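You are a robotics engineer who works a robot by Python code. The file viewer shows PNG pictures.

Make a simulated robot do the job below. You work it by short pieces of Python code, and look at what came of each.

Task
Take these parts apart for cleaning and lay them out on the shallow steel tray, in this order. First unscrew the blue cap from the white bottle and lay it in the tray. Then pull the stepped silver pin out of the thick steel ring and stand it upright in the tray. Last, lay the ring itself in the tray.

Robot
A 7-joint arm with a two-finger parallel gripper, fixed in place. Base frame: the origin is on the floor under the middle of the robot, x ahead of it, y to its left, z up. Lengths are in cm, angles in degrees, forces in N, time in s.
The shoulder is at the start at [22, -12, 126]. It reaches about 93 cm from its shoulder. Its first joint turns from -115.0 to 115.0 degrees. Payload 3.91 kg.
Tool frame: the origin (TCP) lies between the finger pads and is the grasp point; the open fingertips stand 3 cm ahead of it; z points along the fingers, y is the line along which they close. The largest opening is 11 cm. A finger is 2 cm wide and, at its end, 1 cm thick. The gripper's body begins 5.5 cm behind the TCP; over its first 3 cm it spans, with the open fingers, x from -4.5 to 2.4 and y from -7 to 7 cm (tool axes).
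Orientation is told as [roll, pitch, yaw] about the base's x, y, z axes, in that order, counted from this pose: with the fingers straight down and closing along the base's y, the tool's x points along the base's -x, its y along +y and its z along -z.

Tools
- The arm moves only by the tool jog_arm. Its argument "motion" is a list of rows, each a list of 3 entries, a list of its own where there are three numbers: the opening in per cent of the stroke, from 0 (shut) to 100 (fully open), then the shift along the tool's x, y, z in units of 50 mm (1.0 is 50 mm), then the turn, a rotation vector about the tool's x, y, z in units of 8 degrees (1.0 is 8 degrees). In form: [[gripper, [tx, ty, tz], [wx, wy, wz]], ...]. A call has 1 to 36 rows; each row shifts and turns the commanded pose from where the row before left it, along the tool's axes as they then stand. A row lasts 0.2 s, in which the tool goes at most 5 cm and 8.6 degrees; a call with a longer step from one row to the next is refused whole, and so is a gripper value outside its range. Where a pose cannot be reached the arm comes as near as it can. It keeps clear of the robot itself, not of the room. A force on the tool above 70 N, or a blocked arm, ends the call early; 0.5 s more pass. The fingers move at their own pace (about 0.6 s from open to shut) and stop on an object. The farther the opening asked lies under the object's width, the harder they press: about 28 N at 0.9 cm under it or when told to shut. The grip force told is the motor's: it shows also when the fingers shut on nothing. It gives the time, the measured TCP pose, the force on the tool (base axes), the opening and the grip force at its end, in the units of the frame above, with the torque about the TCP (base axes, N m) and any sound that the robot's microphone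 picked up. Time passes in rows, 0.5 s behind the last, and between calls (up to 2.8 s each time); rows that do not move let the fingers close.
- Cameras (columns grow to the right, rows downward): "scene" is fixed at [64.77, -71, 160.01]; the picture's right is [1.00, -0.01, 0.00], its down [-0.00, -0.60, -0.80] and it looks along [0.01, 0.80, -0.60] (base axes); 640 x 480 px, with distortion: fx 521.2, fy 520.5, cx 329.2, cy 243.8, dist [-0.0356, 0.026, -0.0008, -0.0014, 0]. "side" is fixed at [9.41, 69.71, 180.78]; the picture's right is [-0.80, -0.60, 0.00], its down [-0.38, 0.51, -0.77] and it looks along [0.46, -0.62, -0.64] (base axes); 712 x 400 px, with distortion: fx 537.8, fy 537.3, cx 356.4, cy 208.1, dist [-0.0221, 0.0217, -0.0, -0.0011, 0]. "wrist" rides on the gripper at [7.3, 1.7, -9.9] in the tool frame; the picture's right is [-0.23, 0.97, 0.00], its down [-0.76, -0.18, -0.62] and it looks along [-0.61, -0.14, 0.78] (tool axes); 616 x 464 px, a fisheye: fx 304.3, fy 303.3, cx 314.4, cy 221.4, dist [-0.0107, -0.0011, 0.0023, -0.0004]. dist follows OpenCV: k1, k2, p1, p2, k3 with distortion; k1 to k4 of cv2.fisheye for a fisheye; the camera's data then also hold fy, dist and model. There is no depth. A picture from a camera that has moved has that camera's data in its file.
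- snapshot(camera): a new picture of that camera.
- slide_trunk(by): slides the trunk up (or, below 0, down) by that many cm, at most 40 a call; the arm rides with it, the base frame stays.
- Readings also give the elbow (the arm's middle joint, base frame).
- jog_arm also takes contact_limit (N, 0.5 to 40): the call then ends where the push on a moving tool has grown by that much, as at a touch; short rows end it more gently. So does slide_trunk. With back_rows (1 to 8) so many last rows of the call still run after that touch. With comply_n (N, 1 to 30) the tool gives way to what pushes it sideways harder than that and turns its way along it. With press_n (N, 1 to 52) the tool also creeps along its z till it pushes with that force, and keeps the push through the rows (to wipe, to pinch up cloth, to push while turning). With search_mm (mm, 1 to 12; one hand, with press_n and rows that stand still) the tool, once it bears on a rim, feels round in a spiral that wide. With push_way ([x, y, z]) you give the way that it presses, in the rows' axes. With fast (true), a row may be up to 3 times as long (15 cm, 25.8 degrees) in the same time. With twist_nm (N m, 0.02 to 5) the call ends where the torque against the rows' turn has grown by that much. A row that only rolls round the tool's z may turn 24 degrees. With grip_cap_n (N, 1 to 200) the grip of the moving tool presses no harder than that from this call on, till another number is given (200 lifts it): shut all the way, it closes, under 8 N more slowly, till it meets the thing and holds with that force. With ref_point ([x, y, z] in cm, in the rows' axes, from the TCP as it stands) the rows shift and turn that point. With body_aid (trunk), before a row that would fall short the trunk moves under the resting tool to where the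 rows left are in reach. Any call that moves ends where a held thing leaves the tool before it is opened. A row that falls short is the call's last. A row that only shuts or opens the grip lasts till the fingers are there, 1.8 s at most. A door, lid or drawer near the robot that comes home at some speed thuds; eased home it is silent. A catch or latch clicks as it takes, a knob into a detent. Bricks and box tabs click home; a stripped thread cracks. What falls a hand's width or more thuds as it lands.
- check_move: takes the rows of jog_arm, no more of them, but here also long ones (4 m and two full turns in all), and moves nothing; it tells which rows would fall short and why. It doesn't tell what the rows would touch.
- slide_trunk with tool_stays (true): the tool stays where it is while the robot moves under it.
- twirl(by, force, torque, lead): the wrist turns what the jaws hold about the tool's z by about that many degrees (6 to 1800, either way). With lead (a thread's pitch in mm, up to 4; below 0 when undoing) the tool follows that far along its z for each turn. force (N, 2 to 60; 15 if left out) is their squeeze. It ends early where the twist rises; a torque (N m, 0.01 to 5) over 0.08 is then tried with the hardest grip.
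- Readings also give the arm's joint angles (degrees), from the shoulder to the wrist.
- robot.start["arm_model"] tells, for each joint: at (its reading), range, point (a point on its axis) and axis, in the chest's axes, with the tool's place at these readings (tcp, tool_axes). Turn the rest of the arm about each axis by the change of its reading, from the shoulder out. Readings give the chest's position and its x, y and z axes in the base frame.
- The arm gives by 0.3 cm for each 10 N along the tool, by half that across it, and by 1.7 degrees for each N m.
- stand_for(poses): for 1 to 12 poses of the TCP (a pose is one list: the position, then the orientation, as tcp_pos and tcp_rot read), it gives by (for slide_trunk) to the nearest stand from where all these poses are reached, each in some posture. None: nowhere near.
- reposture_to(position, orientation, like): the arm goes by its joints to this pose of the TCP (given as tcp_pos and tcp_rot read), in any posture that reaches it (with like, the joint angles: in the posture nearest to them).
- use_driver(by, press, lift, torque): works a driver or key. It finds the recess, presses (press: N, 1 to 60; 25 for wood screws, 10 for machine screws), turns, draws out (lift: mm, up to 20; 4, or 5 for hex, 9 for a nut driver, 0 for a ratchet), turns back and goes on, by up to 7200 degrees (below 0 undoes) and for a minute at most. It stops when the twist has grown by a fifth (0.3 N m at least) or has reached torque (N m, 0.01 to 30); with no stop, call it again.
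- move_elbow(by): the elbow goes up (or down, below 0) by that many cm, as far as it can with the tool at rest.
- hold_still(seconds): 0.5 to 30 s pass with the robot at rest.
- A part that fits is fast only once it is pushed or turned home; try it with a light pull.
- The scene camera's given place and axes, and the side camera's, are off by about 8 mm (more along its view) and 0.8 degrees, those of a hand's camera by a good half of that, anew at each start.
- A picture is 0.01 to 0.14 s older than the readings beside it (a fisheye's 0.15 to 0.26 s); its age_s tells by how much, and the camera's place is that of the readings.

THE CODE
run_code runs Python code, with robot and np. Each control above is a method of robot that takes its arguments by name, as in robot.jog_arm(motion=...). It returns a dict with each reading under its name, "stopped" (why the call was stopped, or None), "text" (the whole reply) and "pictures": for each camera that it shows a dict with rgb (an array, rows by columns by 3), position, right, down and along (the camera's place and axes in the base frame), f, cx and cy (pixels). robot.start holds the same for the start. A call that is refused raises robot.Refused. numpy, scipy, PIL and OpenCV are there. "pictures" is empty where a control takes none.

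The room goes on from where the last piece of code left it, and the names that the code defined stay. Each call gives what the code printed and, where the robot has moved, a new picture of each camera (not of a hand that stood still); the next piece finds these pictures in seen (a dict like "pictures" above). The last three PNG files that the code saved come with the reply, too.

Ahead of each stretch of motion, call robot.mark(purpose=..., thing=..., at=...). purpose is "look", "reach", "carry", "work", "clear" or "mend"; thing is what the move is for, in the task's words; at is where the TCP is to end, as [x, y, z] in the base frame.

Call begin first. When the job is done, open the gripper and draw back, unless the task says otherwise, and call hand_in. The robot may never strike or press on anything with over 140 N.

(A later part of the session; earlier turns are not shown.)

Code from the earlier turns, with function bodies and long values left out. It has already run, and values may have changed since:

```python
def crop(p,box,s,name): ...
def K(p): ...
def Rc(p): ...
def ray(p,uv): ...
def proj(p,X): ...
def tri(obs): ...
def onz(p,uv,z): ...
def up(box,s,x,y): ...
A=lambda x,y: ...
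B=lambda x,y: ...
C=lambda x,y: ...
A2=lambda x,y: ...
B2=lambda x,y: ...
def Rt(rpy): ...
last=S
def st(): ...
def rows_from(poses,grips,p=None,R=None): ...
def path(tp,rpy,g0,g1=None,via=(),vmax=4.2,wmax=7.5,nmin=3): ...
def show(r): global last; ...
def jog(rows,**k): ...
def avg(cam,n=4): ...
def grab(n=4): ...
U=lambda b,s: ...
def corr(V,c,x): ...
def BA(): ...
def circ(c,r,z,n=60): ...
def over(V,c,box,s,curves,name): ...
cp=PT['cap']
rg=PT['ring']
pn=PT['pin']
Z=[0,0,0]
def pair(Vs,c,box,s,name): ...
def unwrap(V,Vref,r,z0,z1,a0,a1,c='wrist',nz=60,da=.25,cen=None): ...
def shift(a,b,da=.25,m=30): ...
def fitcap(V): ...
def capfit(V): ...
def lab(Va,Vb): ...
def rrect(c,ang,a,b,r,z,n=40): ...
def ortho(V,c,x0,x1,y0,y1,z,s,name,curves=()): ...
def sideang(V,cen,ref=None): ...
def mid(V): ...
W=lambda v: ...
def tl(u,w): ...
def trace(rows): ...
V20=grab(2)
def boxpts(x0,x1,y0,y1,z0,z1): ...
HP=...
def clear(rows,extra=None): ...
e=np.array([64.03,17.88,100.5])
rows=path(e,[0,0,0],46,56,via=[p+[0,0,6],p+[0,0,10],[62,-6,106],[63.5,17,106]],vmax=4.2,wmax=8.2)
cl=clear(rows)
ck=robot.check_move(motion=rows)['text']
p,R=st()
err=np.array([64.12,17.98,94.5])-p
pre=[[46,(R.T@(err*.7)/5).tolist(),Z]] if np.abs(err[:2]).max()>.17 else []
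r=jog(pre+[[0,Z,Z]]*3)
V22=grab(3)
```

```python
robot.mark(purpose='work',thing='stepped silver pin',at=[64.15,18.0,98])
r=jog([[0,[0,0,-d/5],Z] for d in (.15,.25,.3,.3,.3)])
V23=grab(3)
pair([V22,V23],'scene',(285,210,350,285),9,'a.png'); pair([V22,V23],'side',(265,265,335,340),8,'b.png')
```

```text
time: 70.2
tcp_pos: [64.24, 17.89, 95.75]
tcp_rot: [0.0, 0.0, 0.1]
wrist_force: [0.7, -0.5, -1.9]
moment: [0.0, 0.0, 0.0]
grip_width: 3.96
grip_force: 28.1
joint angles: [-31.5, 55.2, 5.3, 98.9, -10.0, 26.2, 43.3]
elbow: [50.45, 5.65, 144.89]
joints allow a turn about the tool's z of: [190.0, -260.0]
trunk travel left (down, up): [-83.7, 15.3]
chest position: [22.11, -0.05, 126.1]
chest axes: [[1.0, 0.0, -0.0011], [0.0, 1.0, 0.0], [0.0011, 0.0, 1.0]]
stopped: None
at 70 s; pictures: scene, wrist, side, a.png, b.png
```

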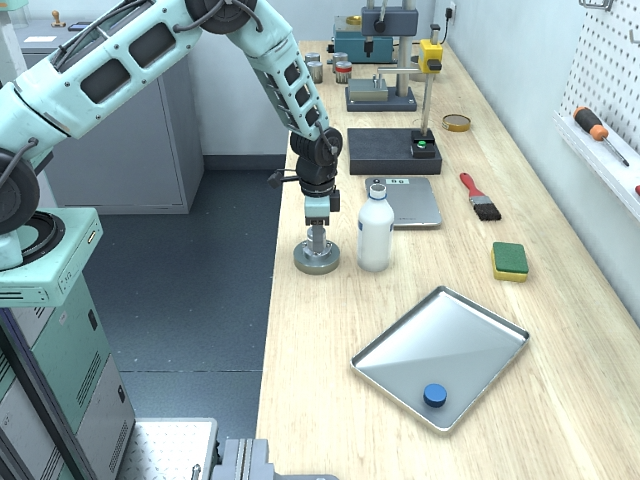

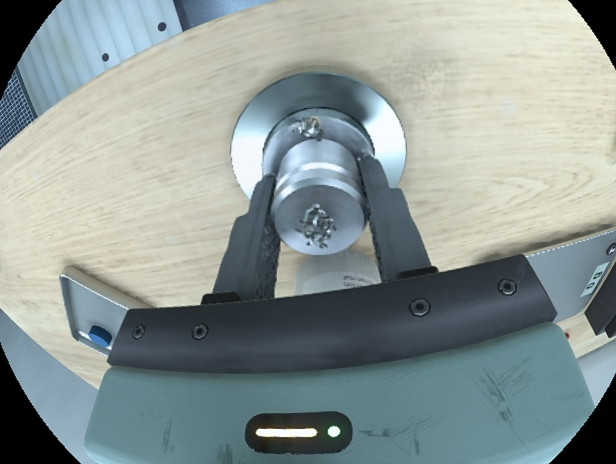

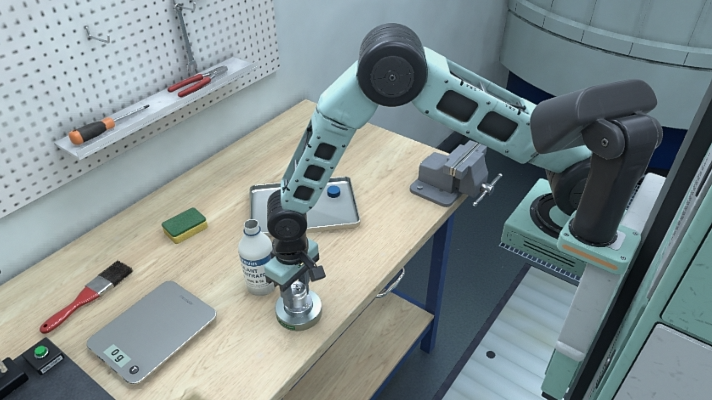

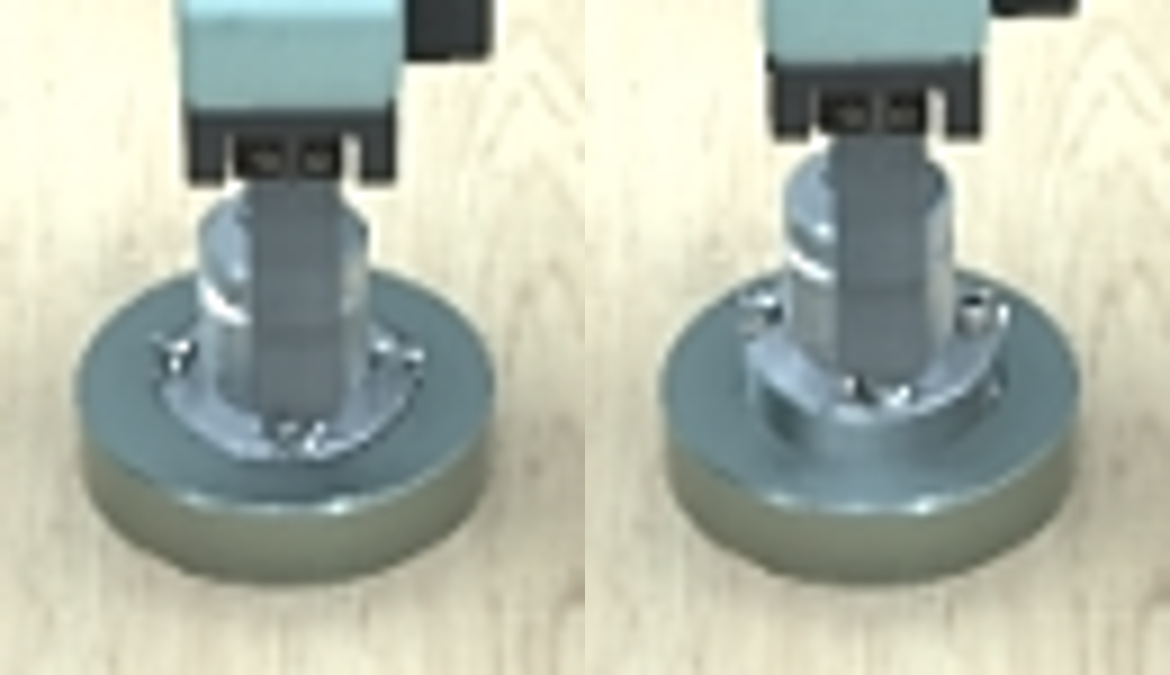

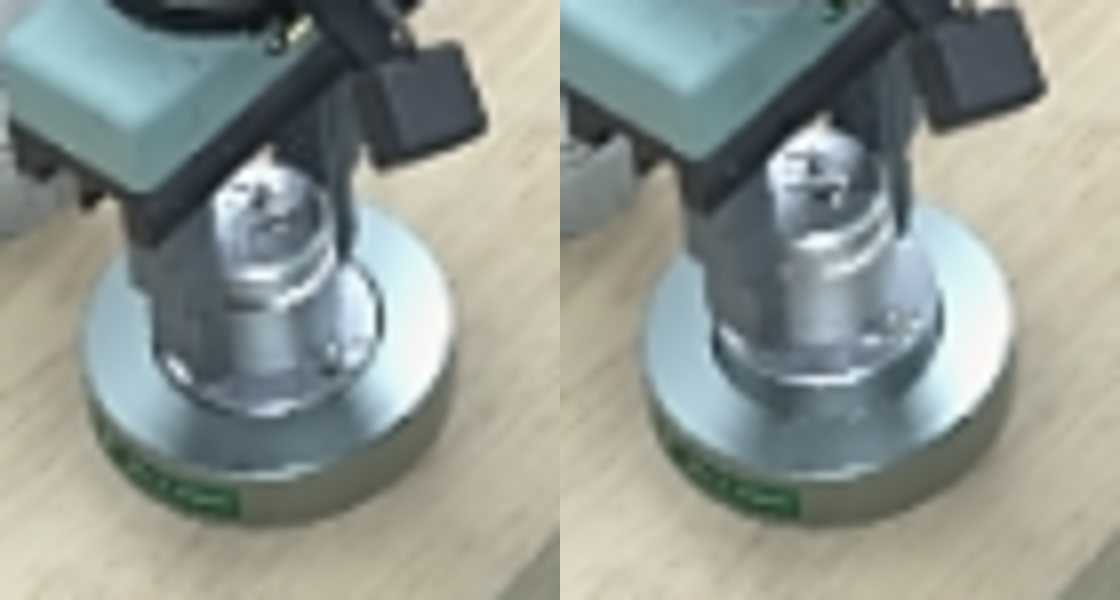

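```python
pinP,ringP=tl(-7.8,3.7),tl(3.3,0.6); print(pinP,ringP)
p,R=st(); e=np.r_[pinP,95.7]
upr=[[0,[0,0,-d/5],Z] for d in (.25,.45,.6)]
keep=last; last=dict(keep); last['tcp_pos']=(p+[0,0,1.3]).tolist()
rows=path(e,[0,0,0],0,via=[p+[0,0,6],p+[0,-2,7],[65,-4,101],e+[-1,1,6],e+[0,0,5]],vmax=3.2); last=keep
rows=upr+rows
cl=clear(rows); print(cl); print(trace(rows)[:,:3].round(1)); ck=robot.check_move(motion=rows)['text']; print(ck)
if cl.min()>3 and 'every row' in ck:
    robot.mark(purpose='carry',thing='stepped silver pin',at=[pinP[0],pinP[1],94.8])
    r=jog(rows)
    if not r['stopped'] and r['wrist_force'][2]>-5:
        r=jog([[0,[0,0,.04],Z]]*8,contact_limit=4)
V24=grab(3)
crop(V24['scene'],(345,290,475,430),7,'a.png'); crop(V24['side'],(290,150,380,240),9,'b.png')
```

```text
[ 77.87858638 -11.93531855] [87.99750594 -6.4192088 ]
[ 3.2  3.5  3.8  4.   4.6  4.9  4.6  4.8  5.4  5.6  6.4  7.8  9.7 11.8 14.  16.3 17.7 18.2 18.2 18.2]
[[ 64.2  17.9  96. ]
 [ 64.2  17.9  96.4]
 [ 64.2  17.9  97. ]
 [ 64.2  17.9  97.4]
 [ 64.2  17.7  98.5]
 [ 64.3  16.8  99.9]
 [ 64.6  14.5 100.9]
 [ 65.2  11.5 101.3]
 [ 65.9   8.6 101.5]
 [ 66.9   5.7 101.6]
 [ 67.9   2.8 101.5]
 [ 69.2   0.1 101.5]
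 [ 70.6  -2.6 101.3]
 [ 72.1  -5.2 101.1]
 [ 73.9  -7.7 100.7]
 [ 75.8 -10.  100. ]
 [ 77.3 -11.4  98.8]
 [ 77.8 -11.9  97.1]
 [ 77.9 -11.9  96.1]
 [ 77.9 -11.9  95.7]]
every row is in reach
time: 75.4
tcp_pos: [77.86, -11.79, 95.55]
tcp_rot: [0.1, -0.3, -0.3]
wrist_force: [-0.1, -0.1, -2.5]
moment: [0.01, -0.05, 0.02]
grip_width: 3.96
grip_force: 28.0
joint angles: [6.0, 58.9, 9.3, 89.7, -14.9, 32.2, 11.7]
elbow: [56.74, -15.06, 142.95]
joints allow a turn about the tool's z of: [210.0, -220.0]
trunk travel left (down, up): [-83.7, 15.3]
chest position: [22.21, -0.15, 126.12]
chest axes: [[1.0, 0.0, -0.0013], [0.0, 1.0, 0.0006], [0.0013, -0.0006, 1.0]]
stopped: None
time: 77.1
tcp_pos: [77.86, -11.86, 94.79]
tcp_rot: [0.1, -0.3, -0.4]
wrist_force: [0.0, -0.2, -2.4]
moment: [-0.02, -0.01, 0.03]
grip_width: 3.96
grip_force: 27.8
joint angles: [5.9, 59.8, 9.1, 89.3, -15.0, 31.7, 11.7]
elbow: [56.71, -15.28, 142.26]
joints allow a turn about the tool's z of: [210.0, -220.0]
trunk travel left (down, up): [-83.7, 15.3]
chest position: [22.2, -0.15, 126.11]
chest axes: [[1.0, 0.0, -0.0013], [0.0, 1.0, 0.0006], [0.0013, -0.0006, 1.0]]
stopped in row 6: the force on the tool changed by as much as was asked; the commanded pose now lies on the row's line, as far along as the tool got
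stopped: stopped in row 6: the force on the tool changed by as much as was asked; the commanded pose now lies on the row's line, as far along as the tool got
at 77 s; pictures: scene, wrist, side, a.png, b.png
```

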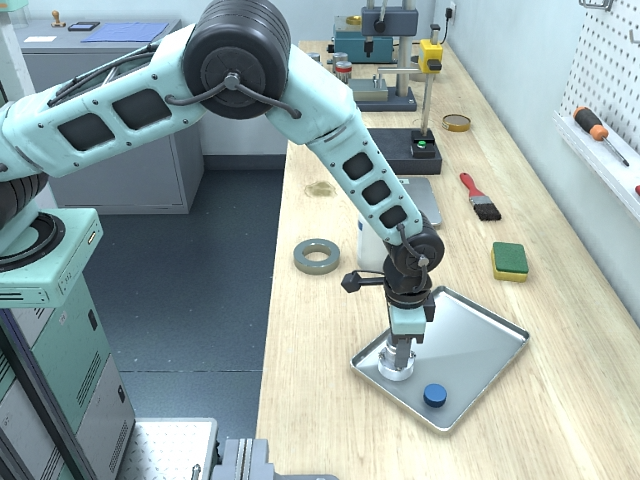

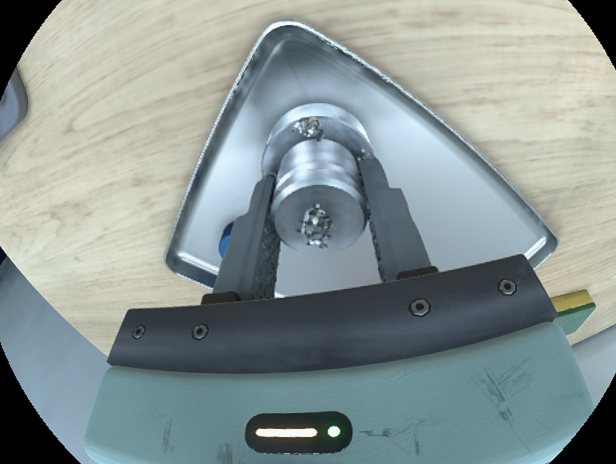

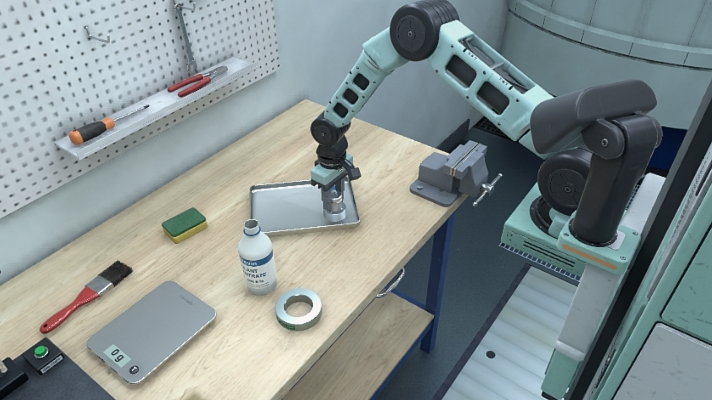

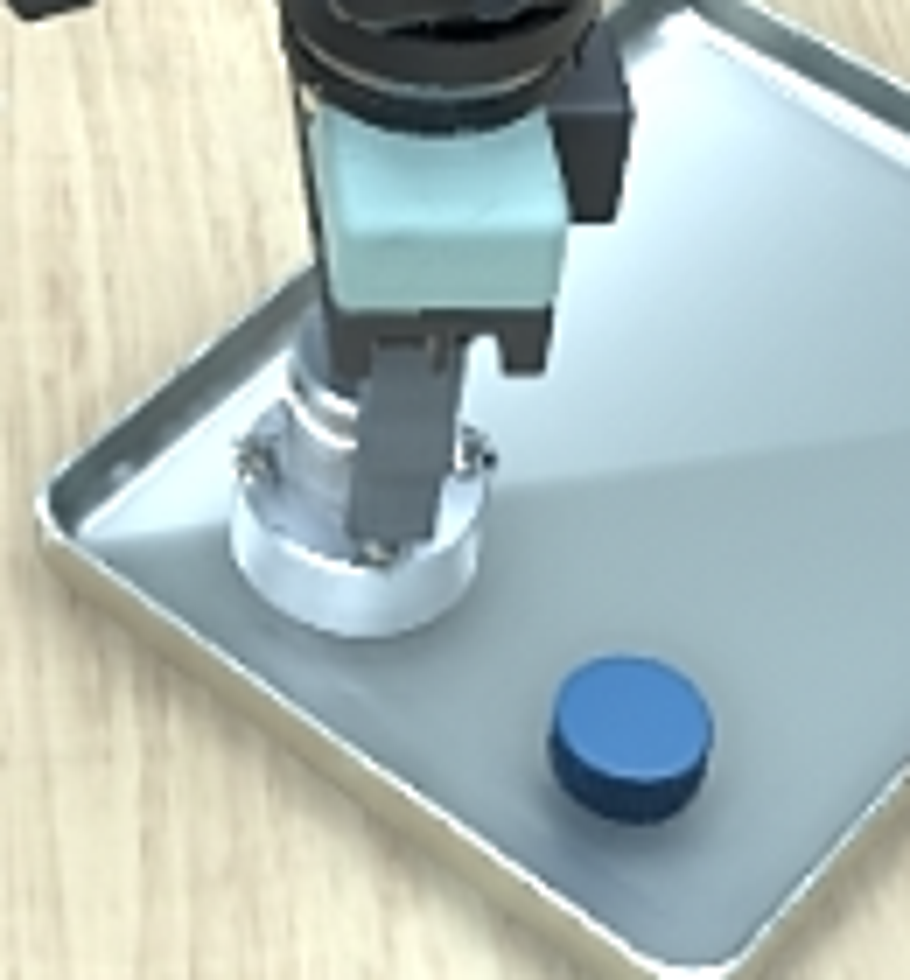

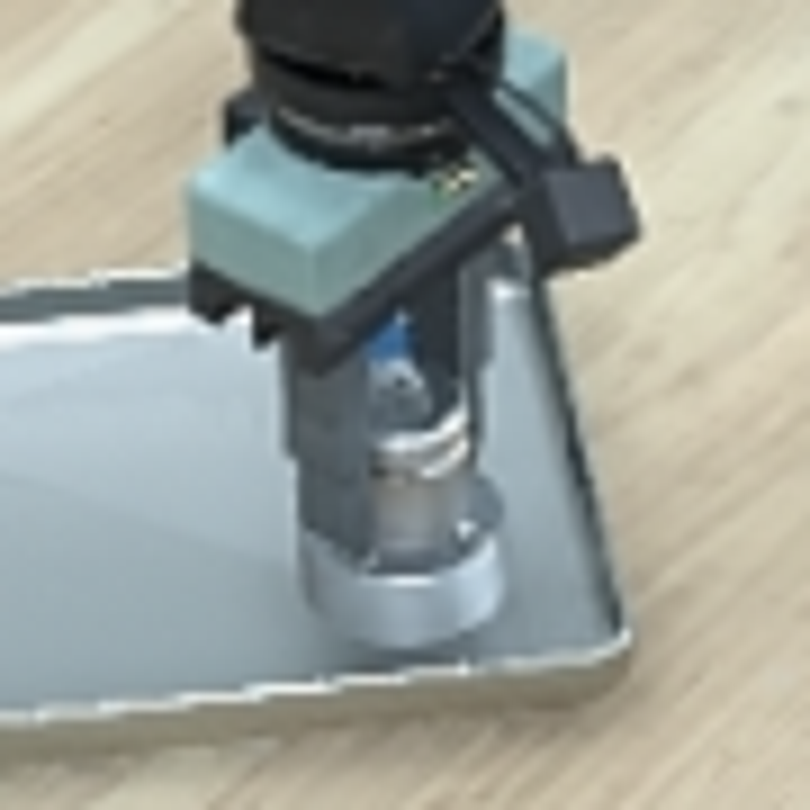

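```python
robot.mark(purpose='clear',thing='stepped silver pin',at=[77.9,-11.9,94.7])
r=jog([[0,[0,0,.02],Z],[56,Z,Z]])
p,R=st(); e=np.array([64.15,17.95,95.0])
rows=path(e,[0,0,0],58,100,via=[p+[0,0,8],p+[0,0,10],[66,-4,103],[64,16,102],e+[0,0,5]],vmax=4.0)
cl=clear(rows); print(cl); print(trace(rows)[:,[0,1,2,6]].round(1)); ck=robot.check_move(motion=rows)['text']; print(ck)
if cl.min()>2.8 and 'every row' in ck and r['grip_width']>5.5:
    robot.mark(purpose='reach',thing='thick steel ring',at=e.tolist())
    r=jog(rows)
    V25=grab(4)
    rc=[64.15,17.95]; p,R=st()
    tips=[np.array([[p[0]+dx,p[1]+s*5.5,90] for dx in np.linspace(-1,1,9)]) for s in (-1,1)]
    over(V25,'wrist',(180,50,470,280),4,[circ(rc,5,90),circ(rc,3.05,90),circ(rc,3.05,88)]+tips,'a.png')
```

```text
time: 78.0
tcp_pos: [77.8, -11.83, 94.77]
tcp_rot: [0.1, -0.3, -0.2]
wrist_force: [0.7, 0.7, 0.3]
moment: [-0.01, 0.01, -0.02]
grip_width: 6.15
grip_force: 0.0
joint angles: [5.9, 59.9, 9.1, 89.1, -14.9, 31.8, 11.6]
elbow: [56.96, -15.18, 141.94]
joints allow a turn about the tool's z of: [210.0, -220.0]
trunk travel left (down, up): [-83.7, 15.3]
chest position: [22.19, -0.15, 126.12]
chest axes: [[1.0, 0.0, -0.0012], [0.0, 1.0, 0.0006], [0.0012, -0.0006, 1.0]]
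stopped: None
[18.1 18.1 17.9 16.3 13.5 10.7  8.2  6.2  5.3  5.4  4.5  4.8  3.9  3.3  3.3]
[[ 77.8 -11.8  95.3  58.6]
 [ 77.8 -11.8  96.8  60.6]
 [ 77.5 -11.6  99.2  63.8]
 [ 76.  -10.  101.8  68.3]
 [ 73.7  -7.2 102.7  73.2]
 [ 71.7  -4.  102.8  78. ]
 [ 69.9  -0.7 102.7  82.9]
 [ 68.4   2.6 102.4  87.7]
 [ 67.    6.1 101.9  92.6]
 [ 65.9   9.6 101.3  97.4]
 [ 64.9  13.1 100.4 100. ]
 [ 64.3  16.2  98.9 100. ]
 [ 64.2  17.7  97.  100. ]
 [ 64.1  17.9  95.5 100. ]
 [ 64.2  17.9  95.  100. ]]
every row is in reach
time: 81.4
tcp_pos: [64.01, 18.0, 95.04]
tcp_rot: [0.0, -0.1, 0.0]
wrist_force: [-0.5, 0.8, -0.3]
moment: [0.01, 0.0, -0.01]
grip_width: 10.98
grip_force: 0.1
joint angles: [-32.3, 55.8, 4.5, 99.0, -8.9, 25.5, 42.8]
elbow: [50.52, 6.24, 144.42]
joints allow a turn about the tool's z of: [190.0, -260.0]
trunk travel left (down, up): [-83.7, 15.3]
chest position: [22.18, -0.05, 126.13]
chest axes: [[1.0, 0.0001, -0.001], [-0.0001, 1.0, 0.0], [0.001, 0.0, 1.0]]
stopped: None
at 81 s; pictures: scene, wrist, side, a.png
```

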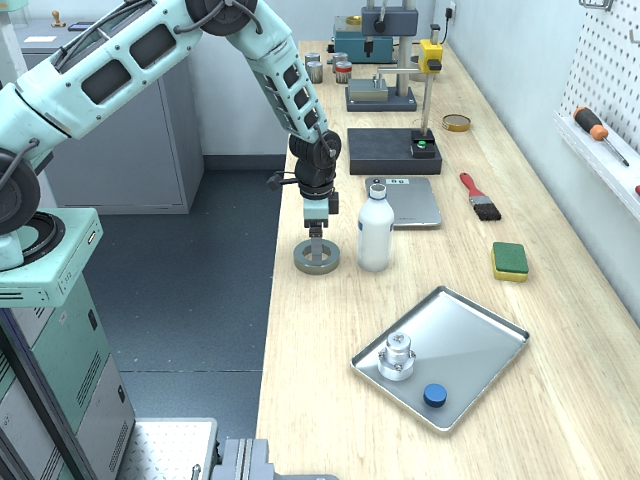

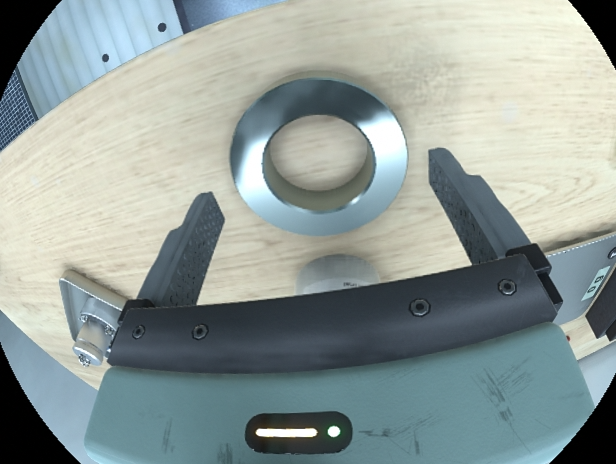

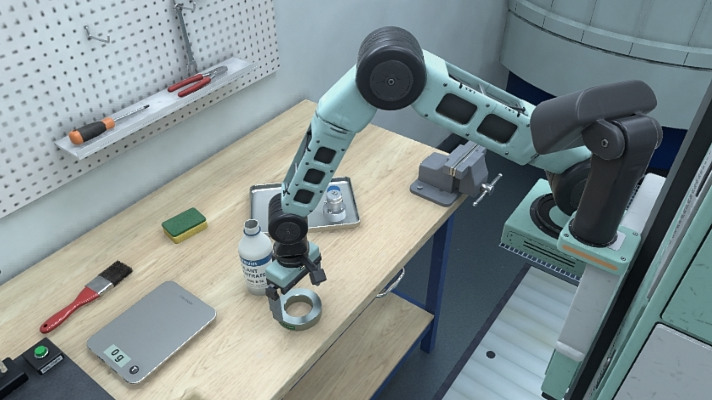

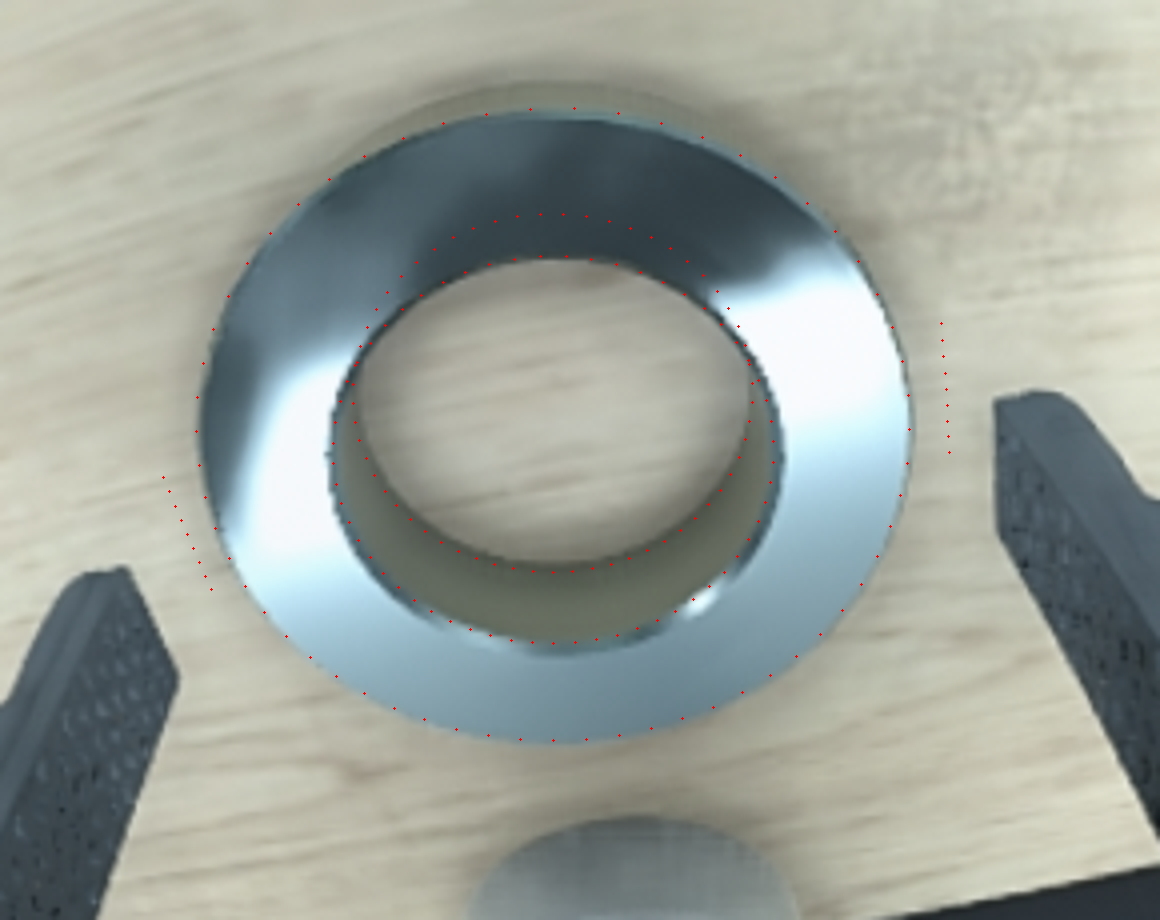

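```python
robot.mark(purpose='reach',thing='thick steel ring',at=[64.12,18.0,91.5])
r=jog(path([64.08,18.0,91.5],[0,0,0],100,vmax=1.0),contact_limit=8)
if not r['stopped']:
    r=jog([[0,Z,Z]]*2)
V26=grab(2)
crop(V26['scene'],(280,190,400,290),8,'b.png')
p,R=st(); e=np.r_[ringP,92.8]
rows=path(e,[0,0,0],0,via=[p+[0,0,7],p+[-1,-10,10],[68,-5,102],[84,-4,104],e+[0,0,9],e+[0,0,5]],vmax=3.2)
print(clear(rows,circ([0,0],5,2.5))); print(trace(rows)[:,:3].round(1)); print(robot.check_move(motion=rows+[[0,[0,0,.3],Z]])['text'])
```

```text
time: 83.5
tcp_pos: [64.26, 18.08, 91.58]
tcp_rot: [0.0, -0.1, 0.0]
wrist_force: [1.0, 0.2, 0.2]
moment: [-0.01, -0.01, 0.0]
grip_width: 10.98
grip_force: 0.0
joint angles: [-32.6, 60.3, 3.9, 96.8, -9.0, 23.1, 42.7]
elbow: [51.07, 7.12, 141.76]
joints allow a turn about the tool's z of: [190.0, -260.0]
trunk travel left (down, up): [-83.7, 15.3]
chest position: [22.18, -0.05, 126.12]
chest axes: [[1.0, 0.0, -0.0011], [0.0, 1.0, 0.0], [0.0011, 0.0, 1.0]]
stopped: None
time: 84.4
tcp_pos: [64.26, 18.06, 91.59]
tcp_rot: [0.0, 0.0, 0.1]
wrist_force: [0.3, 0.7, 0.8]
mean force: [-0.12, 0.06, 0.36]
moment: [-0.23, -0.19, 0.06]
grip_width: 9.99
grip_force: 28.2
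joint angles: [-32.4, 60.3, 4.1, 96.8, -9.0, 23.2, 42.5]
elbow: [51.64, 7.05, 141.79]
joints allow a turn about the tool's z of: [190.0, -260.0]
trunk travel left (down, up): [-83.7, 15.3]
chest position: [22.19, -0.05, 126.12]
chest axes: [[1.0, 0.0, -0.0011], [0.0, 1.0, 0.0], [0.0011, 0.0, 1.0]]
stopped: None
[ 3.2  3.2  3.2  3.2  3.2  3.6  4.2  4.5  4.7  5.5  7.   8.6 10.3 12.3 14.2 15.5 15.  15.  15.  15. ]
[[ 64.3  18.1  91.9]
 [ 64.2  17.9  92.8]
 [ 64.2  17.3  94.3]
 [ 64.3  16.   96. ]
 [ 64.6  13.7  97.6]
 [ 65.4  11.   98.9]
 [ 66.6   8.3  99.9]
 [ 68.1   5.7 100.6]
 [ 70.    3.3 101.2]
 [ 72.2   1.2 101.6]
 [ 74.7  -0.7 101.8]
 [ 77.4  -2.3 101.9]
 [ 80.2  -3.7 101.7]
 [ 83.   -4.8 101.1]
 [ 85.7  -5.7  99.8]
 [ 87.4  -6.2  97.7]
 [ 87.9  -6.4  95.6]
 [ 88.   -6.4  94. ]
 [ 88.   -6.4  93.1]
 [ 88.   -6.4  92.8]]
every row is in reach
at 84 s; pictures: scene, wrist, side, b.png
```

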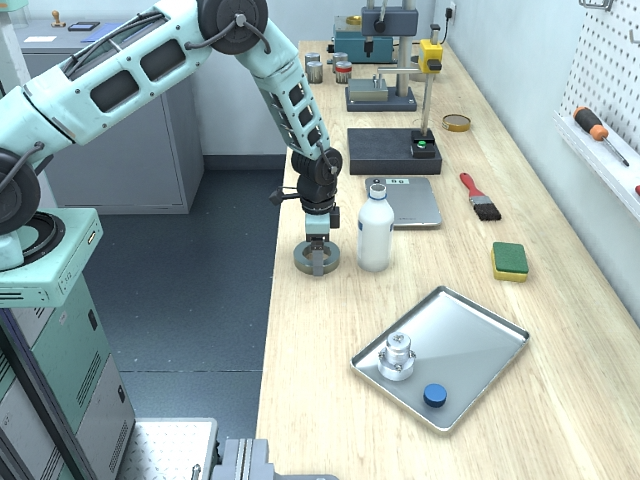

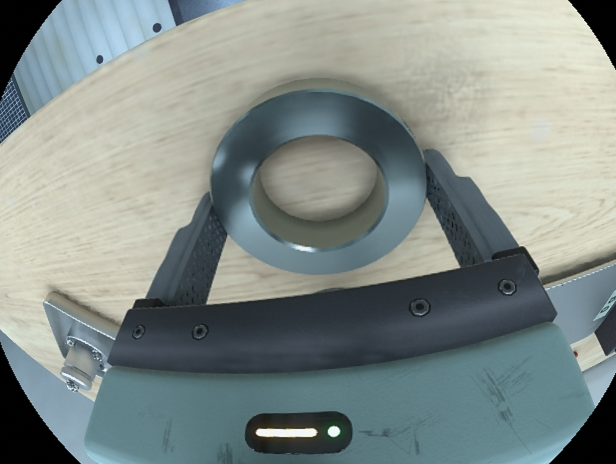

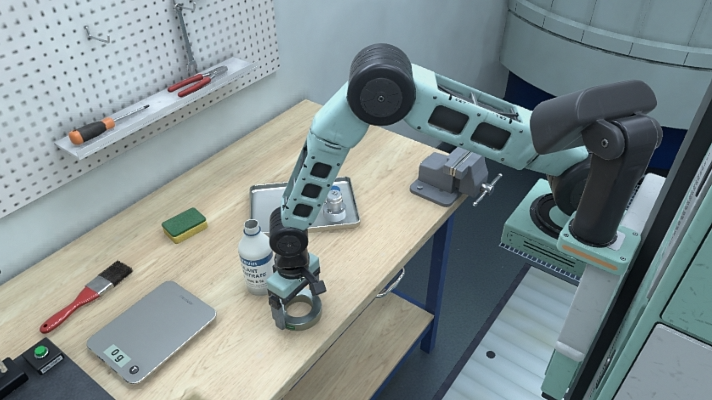

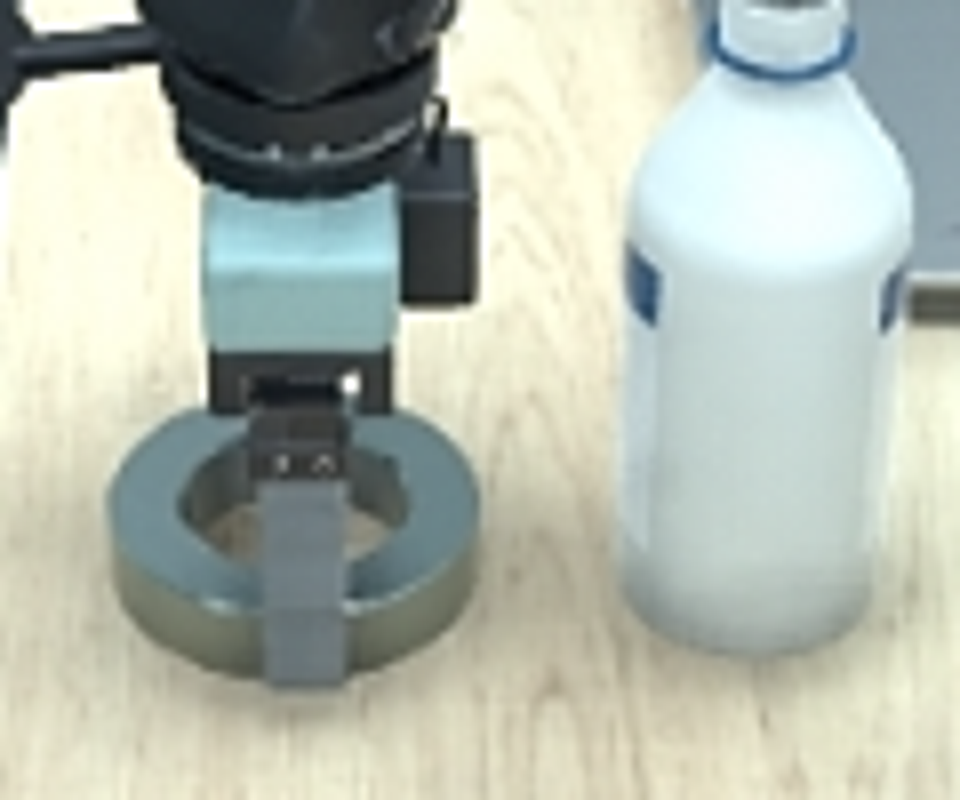

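```python
robot.mark(purpose='carry',thing='thick steel ring',at=[ringP[0],ringP[1],91.9])
r=jog([[0,[0,0,-d/5],Z] for d in (.3,.6,.7)])
V27=grab(2)
pair([V26,V27],'scene',(285,210,350,285),9,'a.png'); pair([V26,V27],'wrist',(195,60,445,290),3,'b.png')
```

```text
time: 86.0
tcp_pos: [64.5, 18.03, 93.17]
tcp_rot: [0.1, 0.0, 0.0]
wrist_force: [-0.4, 0.1, 0.5]
moment: [0.01, 0.0, 0.01]
grip_width: 10.12
grip_force: 0.1
joint angles: [-32.3, 58.2, 4.3, 97.6, -8.8, 24.4, 42.4]
elbow: [50.95, 6.5, 143.01]
joints allow a turn about the tool's z of: [190.0, -260.0]
trunk travel left (down, up): [-83.7, 15.3]
chest position: [22.18, -0.05, 126.13]
chest axes: [[1.0, 0.0, -0.0011], [0.0, 1.0, 0.0], [0.0011, 0.0, 1.0]]
stopped: None
at 86 s; pictures: scene, wrist, side, a.png, b.png
```

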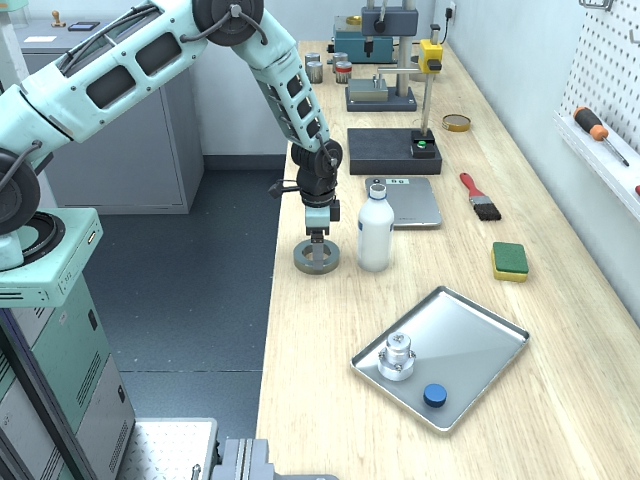

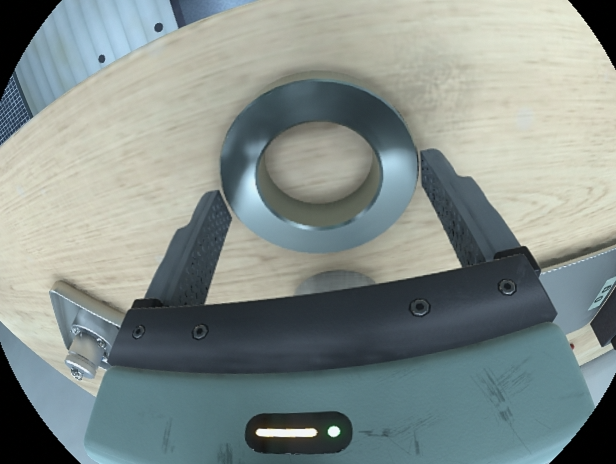

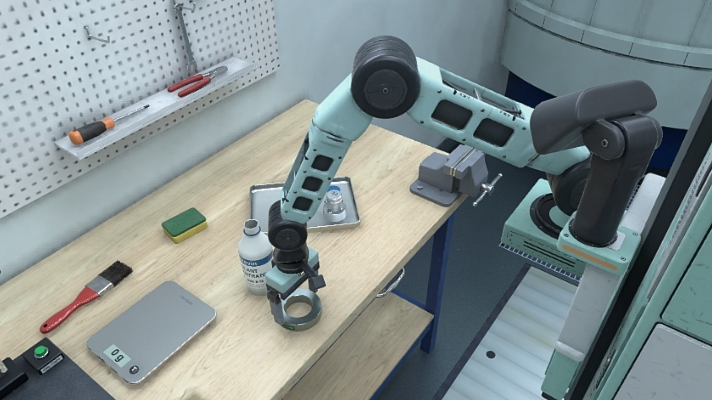

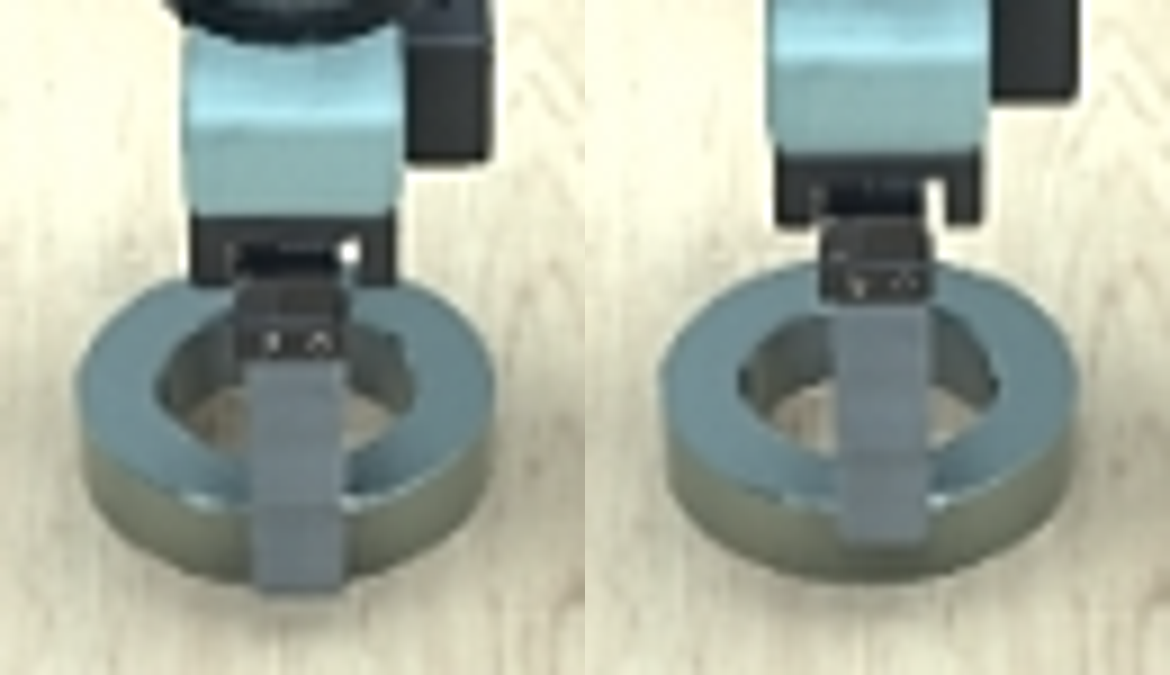

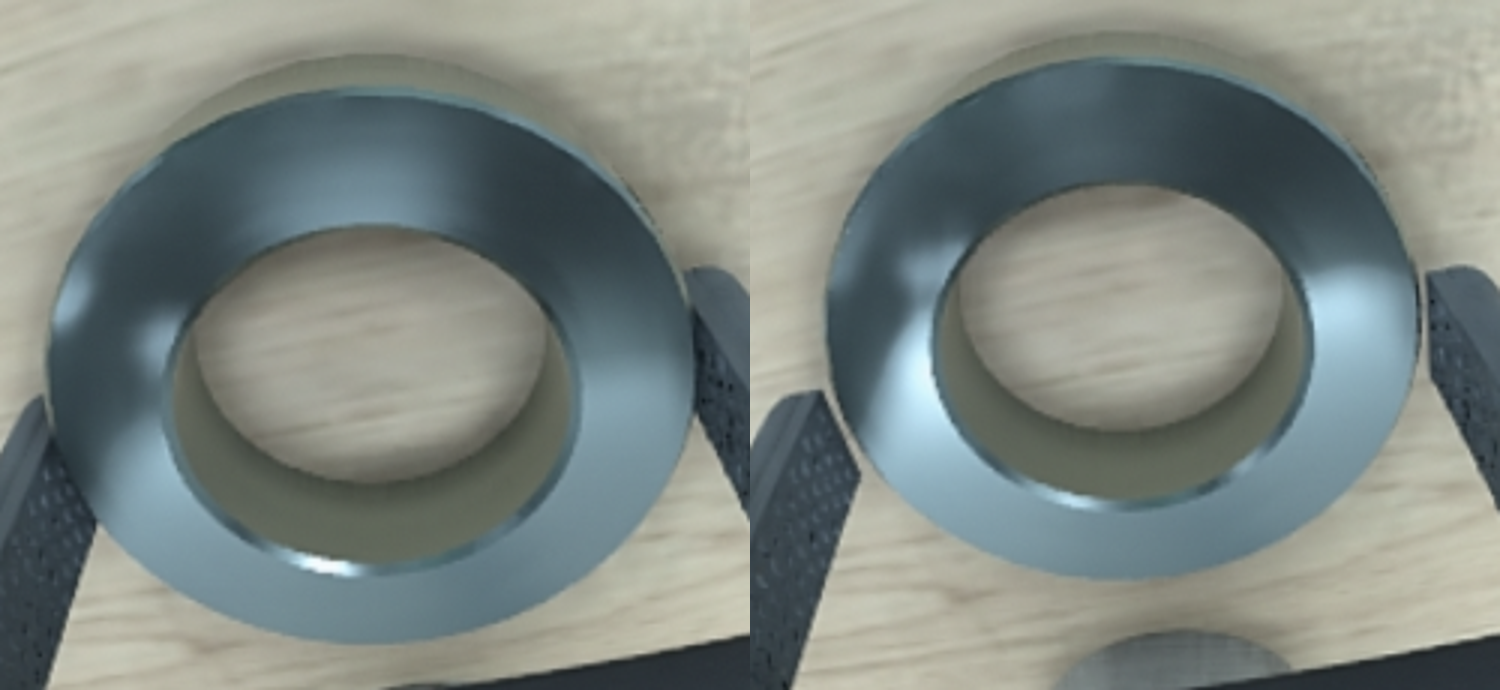

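```python
s=robot.snapshot(camera='wrist'); print(s['text'])
V28=grab(3); p,R=st()
over(V28,'wrist',(180,50,470,280),4,[circ([64.15,18.0],5,90),circ([64.15,18.0],3.05,90),np.array([p+R@np.array([sx,sy*5.12,3]) for sx in(-.96,.96) for sy in (-1,1)])],'a.png')
pair([V26,V28],'side',(260,260,335,340),8,'b.png')
```

```text
taken
at 86 s; pictures: a.png, b.png
```

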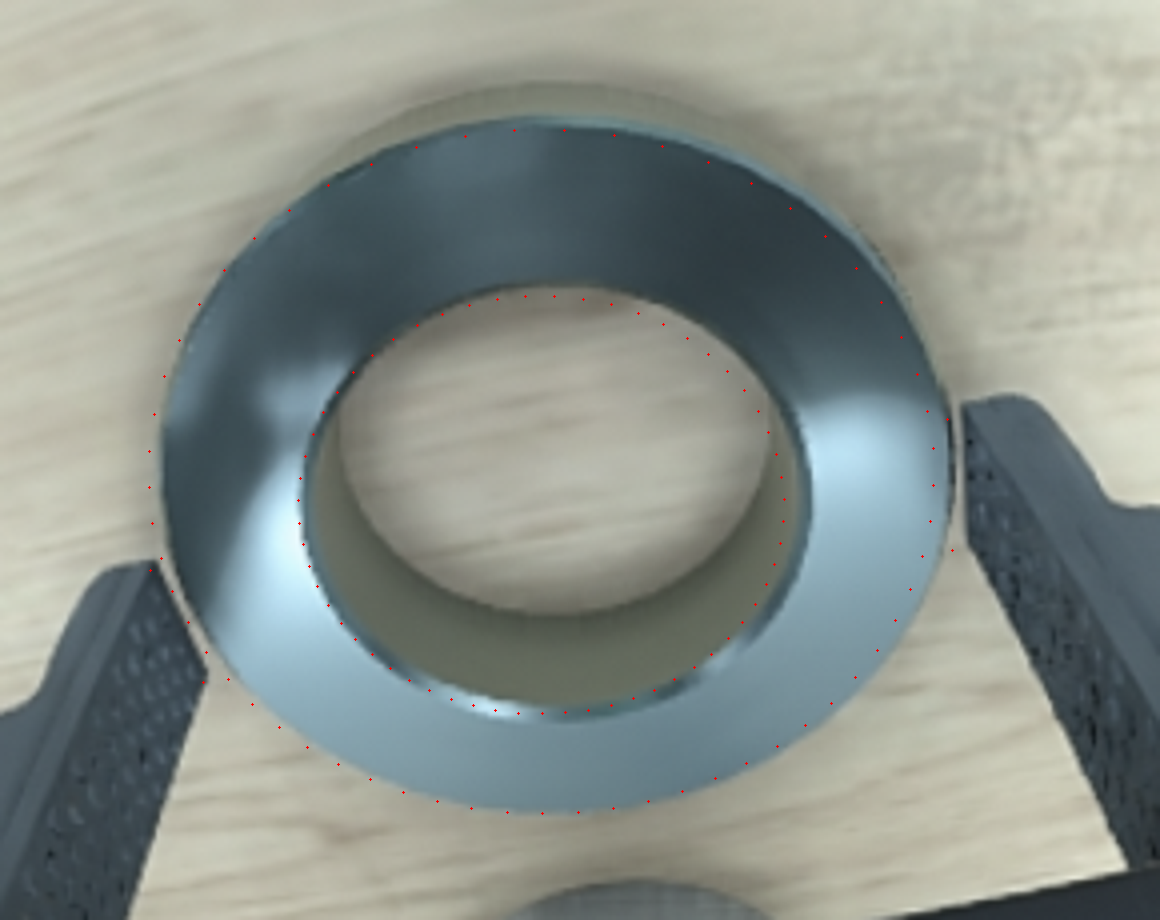

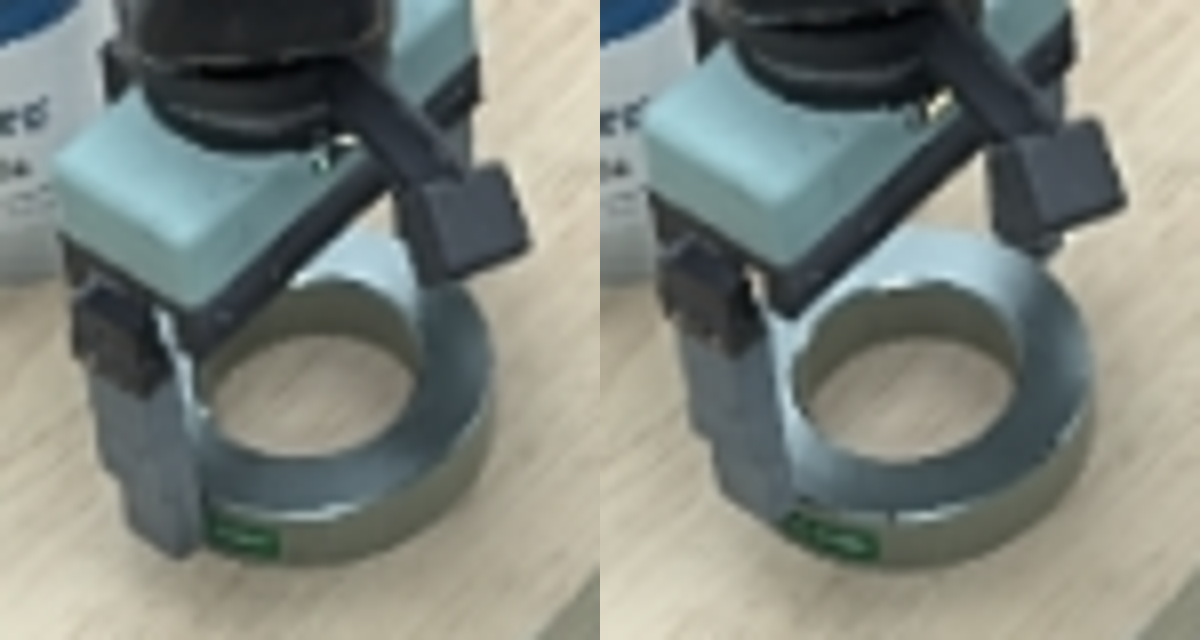

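```python
robot.mark(purpose='mend',thing='thick steel ring',at=[64.15,18.1,91.5])
p,R=st(); W=lambda v:(R.T@np.array(v,float)/5).tolist()
r=jog([[100,Z,Z],[100,W([-.15,.04,-.5]),Z],[100,W([-.15,.03,-.7]),Z],[100,W([-.02,0,-.45]),Z]],contact_limit=8)
if not r['stopped'] and r['grip_width']>10.7:
    r=jog([[0,Z,Z]]*4)
```

```text
time: 87.7
tcp_pos: [63.95, 18.2, 91.44]
tcp_rot: [0.1, 0.0, 0.0]
wrist_force: [0.2, 0.3, 0.2]
moment: [-0.02, 0.0, -0.01]
grip_width: 10.94
grip_force: 0.1
joint angles: [-32.8, 60.3, 4.0, 97.0, -8.7, 22.9, 42.7]
elbow: [51.45, 7.23, 141.82]
joints allow a turn about the tool's z of: [190.0, -260.0]
trunk travel left (down, up): [-83.7, 15.3]
chest position: [22.18, -0.05, 126.12]
chest axes: [[1.0, 0.0, -0.0011], [0.0, 1.0, 0.0], [0.0011, 0.0, 1.0]]
stopped: None
time: 89.2
tcp_pos: [63.94, 18.17, 91.43]
tcp_rot: [-0.1, 0.1, 0.2]
wrist_force: [0.5, -0.4, -1.2]
mean force: [-0.03, -0.51, 0.51]
moment: [-0.01, 0.05, 0.0]
grip_width: 9.98
grip_force: 28.5
joint angles: [-32.9, 60.3, 3.9, 96.9, -8.7, 23.1, 42.6]
elbow: [51.33, 7.12, 141.9]
joints allow a turn about the tool's z of: [190.0, -260.0]
trunk travel left (down, up): [-83.7, 15.3]
chest position: [22.19, -0.05, 126.12]
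chest axes: [[1.0, 0.0, -0.0011], [0.0, 1.0, 0.0], [0.0011, 0.0, 1.0]]
stopped: None
at 89 s; pictures: scene, wrist, side
```

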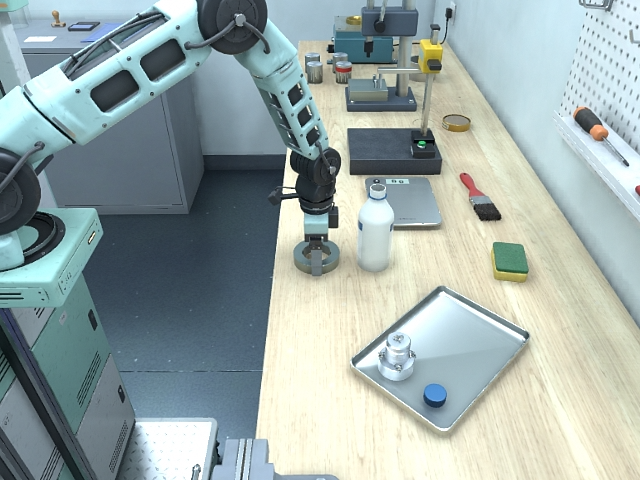

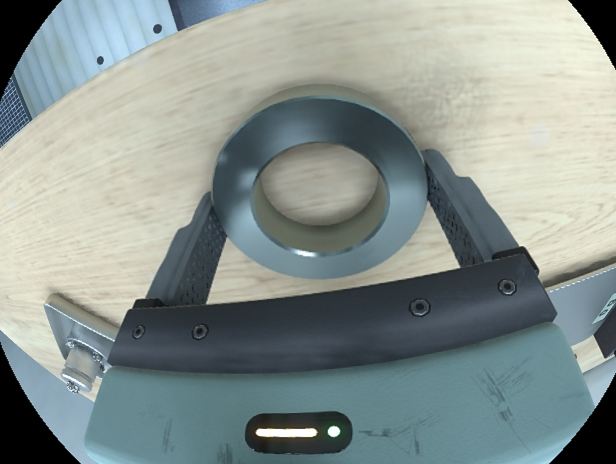

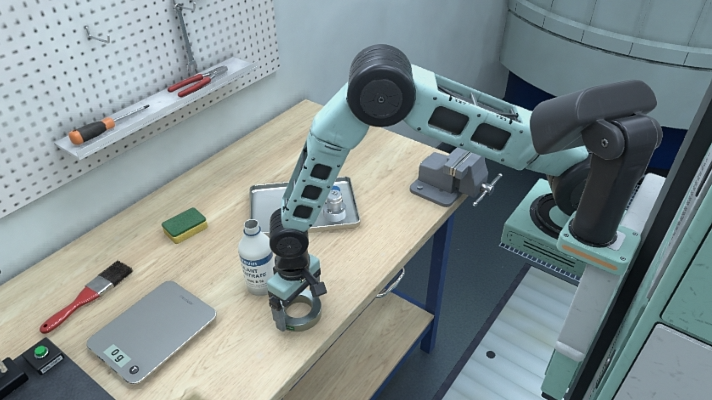

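```python
V29=grab(2)
robot.mark(purpose='carry',thing='thick steel ring',at=[ringP[0],ringP[1],91.8])
r=jog([[0,[0,0,-d/5],Z] for d in (.25,.4,.4,.25)]+[[0,Z,Z]]*2)
V30=grab(2)
pair([V29,V30],'scene',(285,210,350,285),9,'a.png'); pair([V29,V30],'wrist',(195,60,445,290),3,'b.png')
```

```text
time: 90.5
tcp_pos: [63.92, 18.17, 92.83]
tcp_rot: [-0.1, 0.2, 0.2]
wrist_force: [-0.3, 0.5, -8.9]
mean force: [0.16, -0.07, -8.93]
moment: [0.01, 0.0, 0.02]
grip_width: 9.98
grip_force: 28.2
joint angles: [-31.9, 58.6, 5.3, 97.9, -11.1, 24.2, 44.7]
elbow: [51.09, 6.37, 142.68]
joints allow a turn about the tool's z of: [190.0, -260.0]
trunk travel left (down, up): [-83.7, 15.3]
chest position: [22.22, -0.04, 126.08]
chest axes: [[1.0, 0.0, -0.0013], [0.0, 1.0, -0.0001], [0.0013, 0.0001, 1.0]]
stopped: None
at 90 s; pictures: scene, wrist, side, a.png, b.png
```

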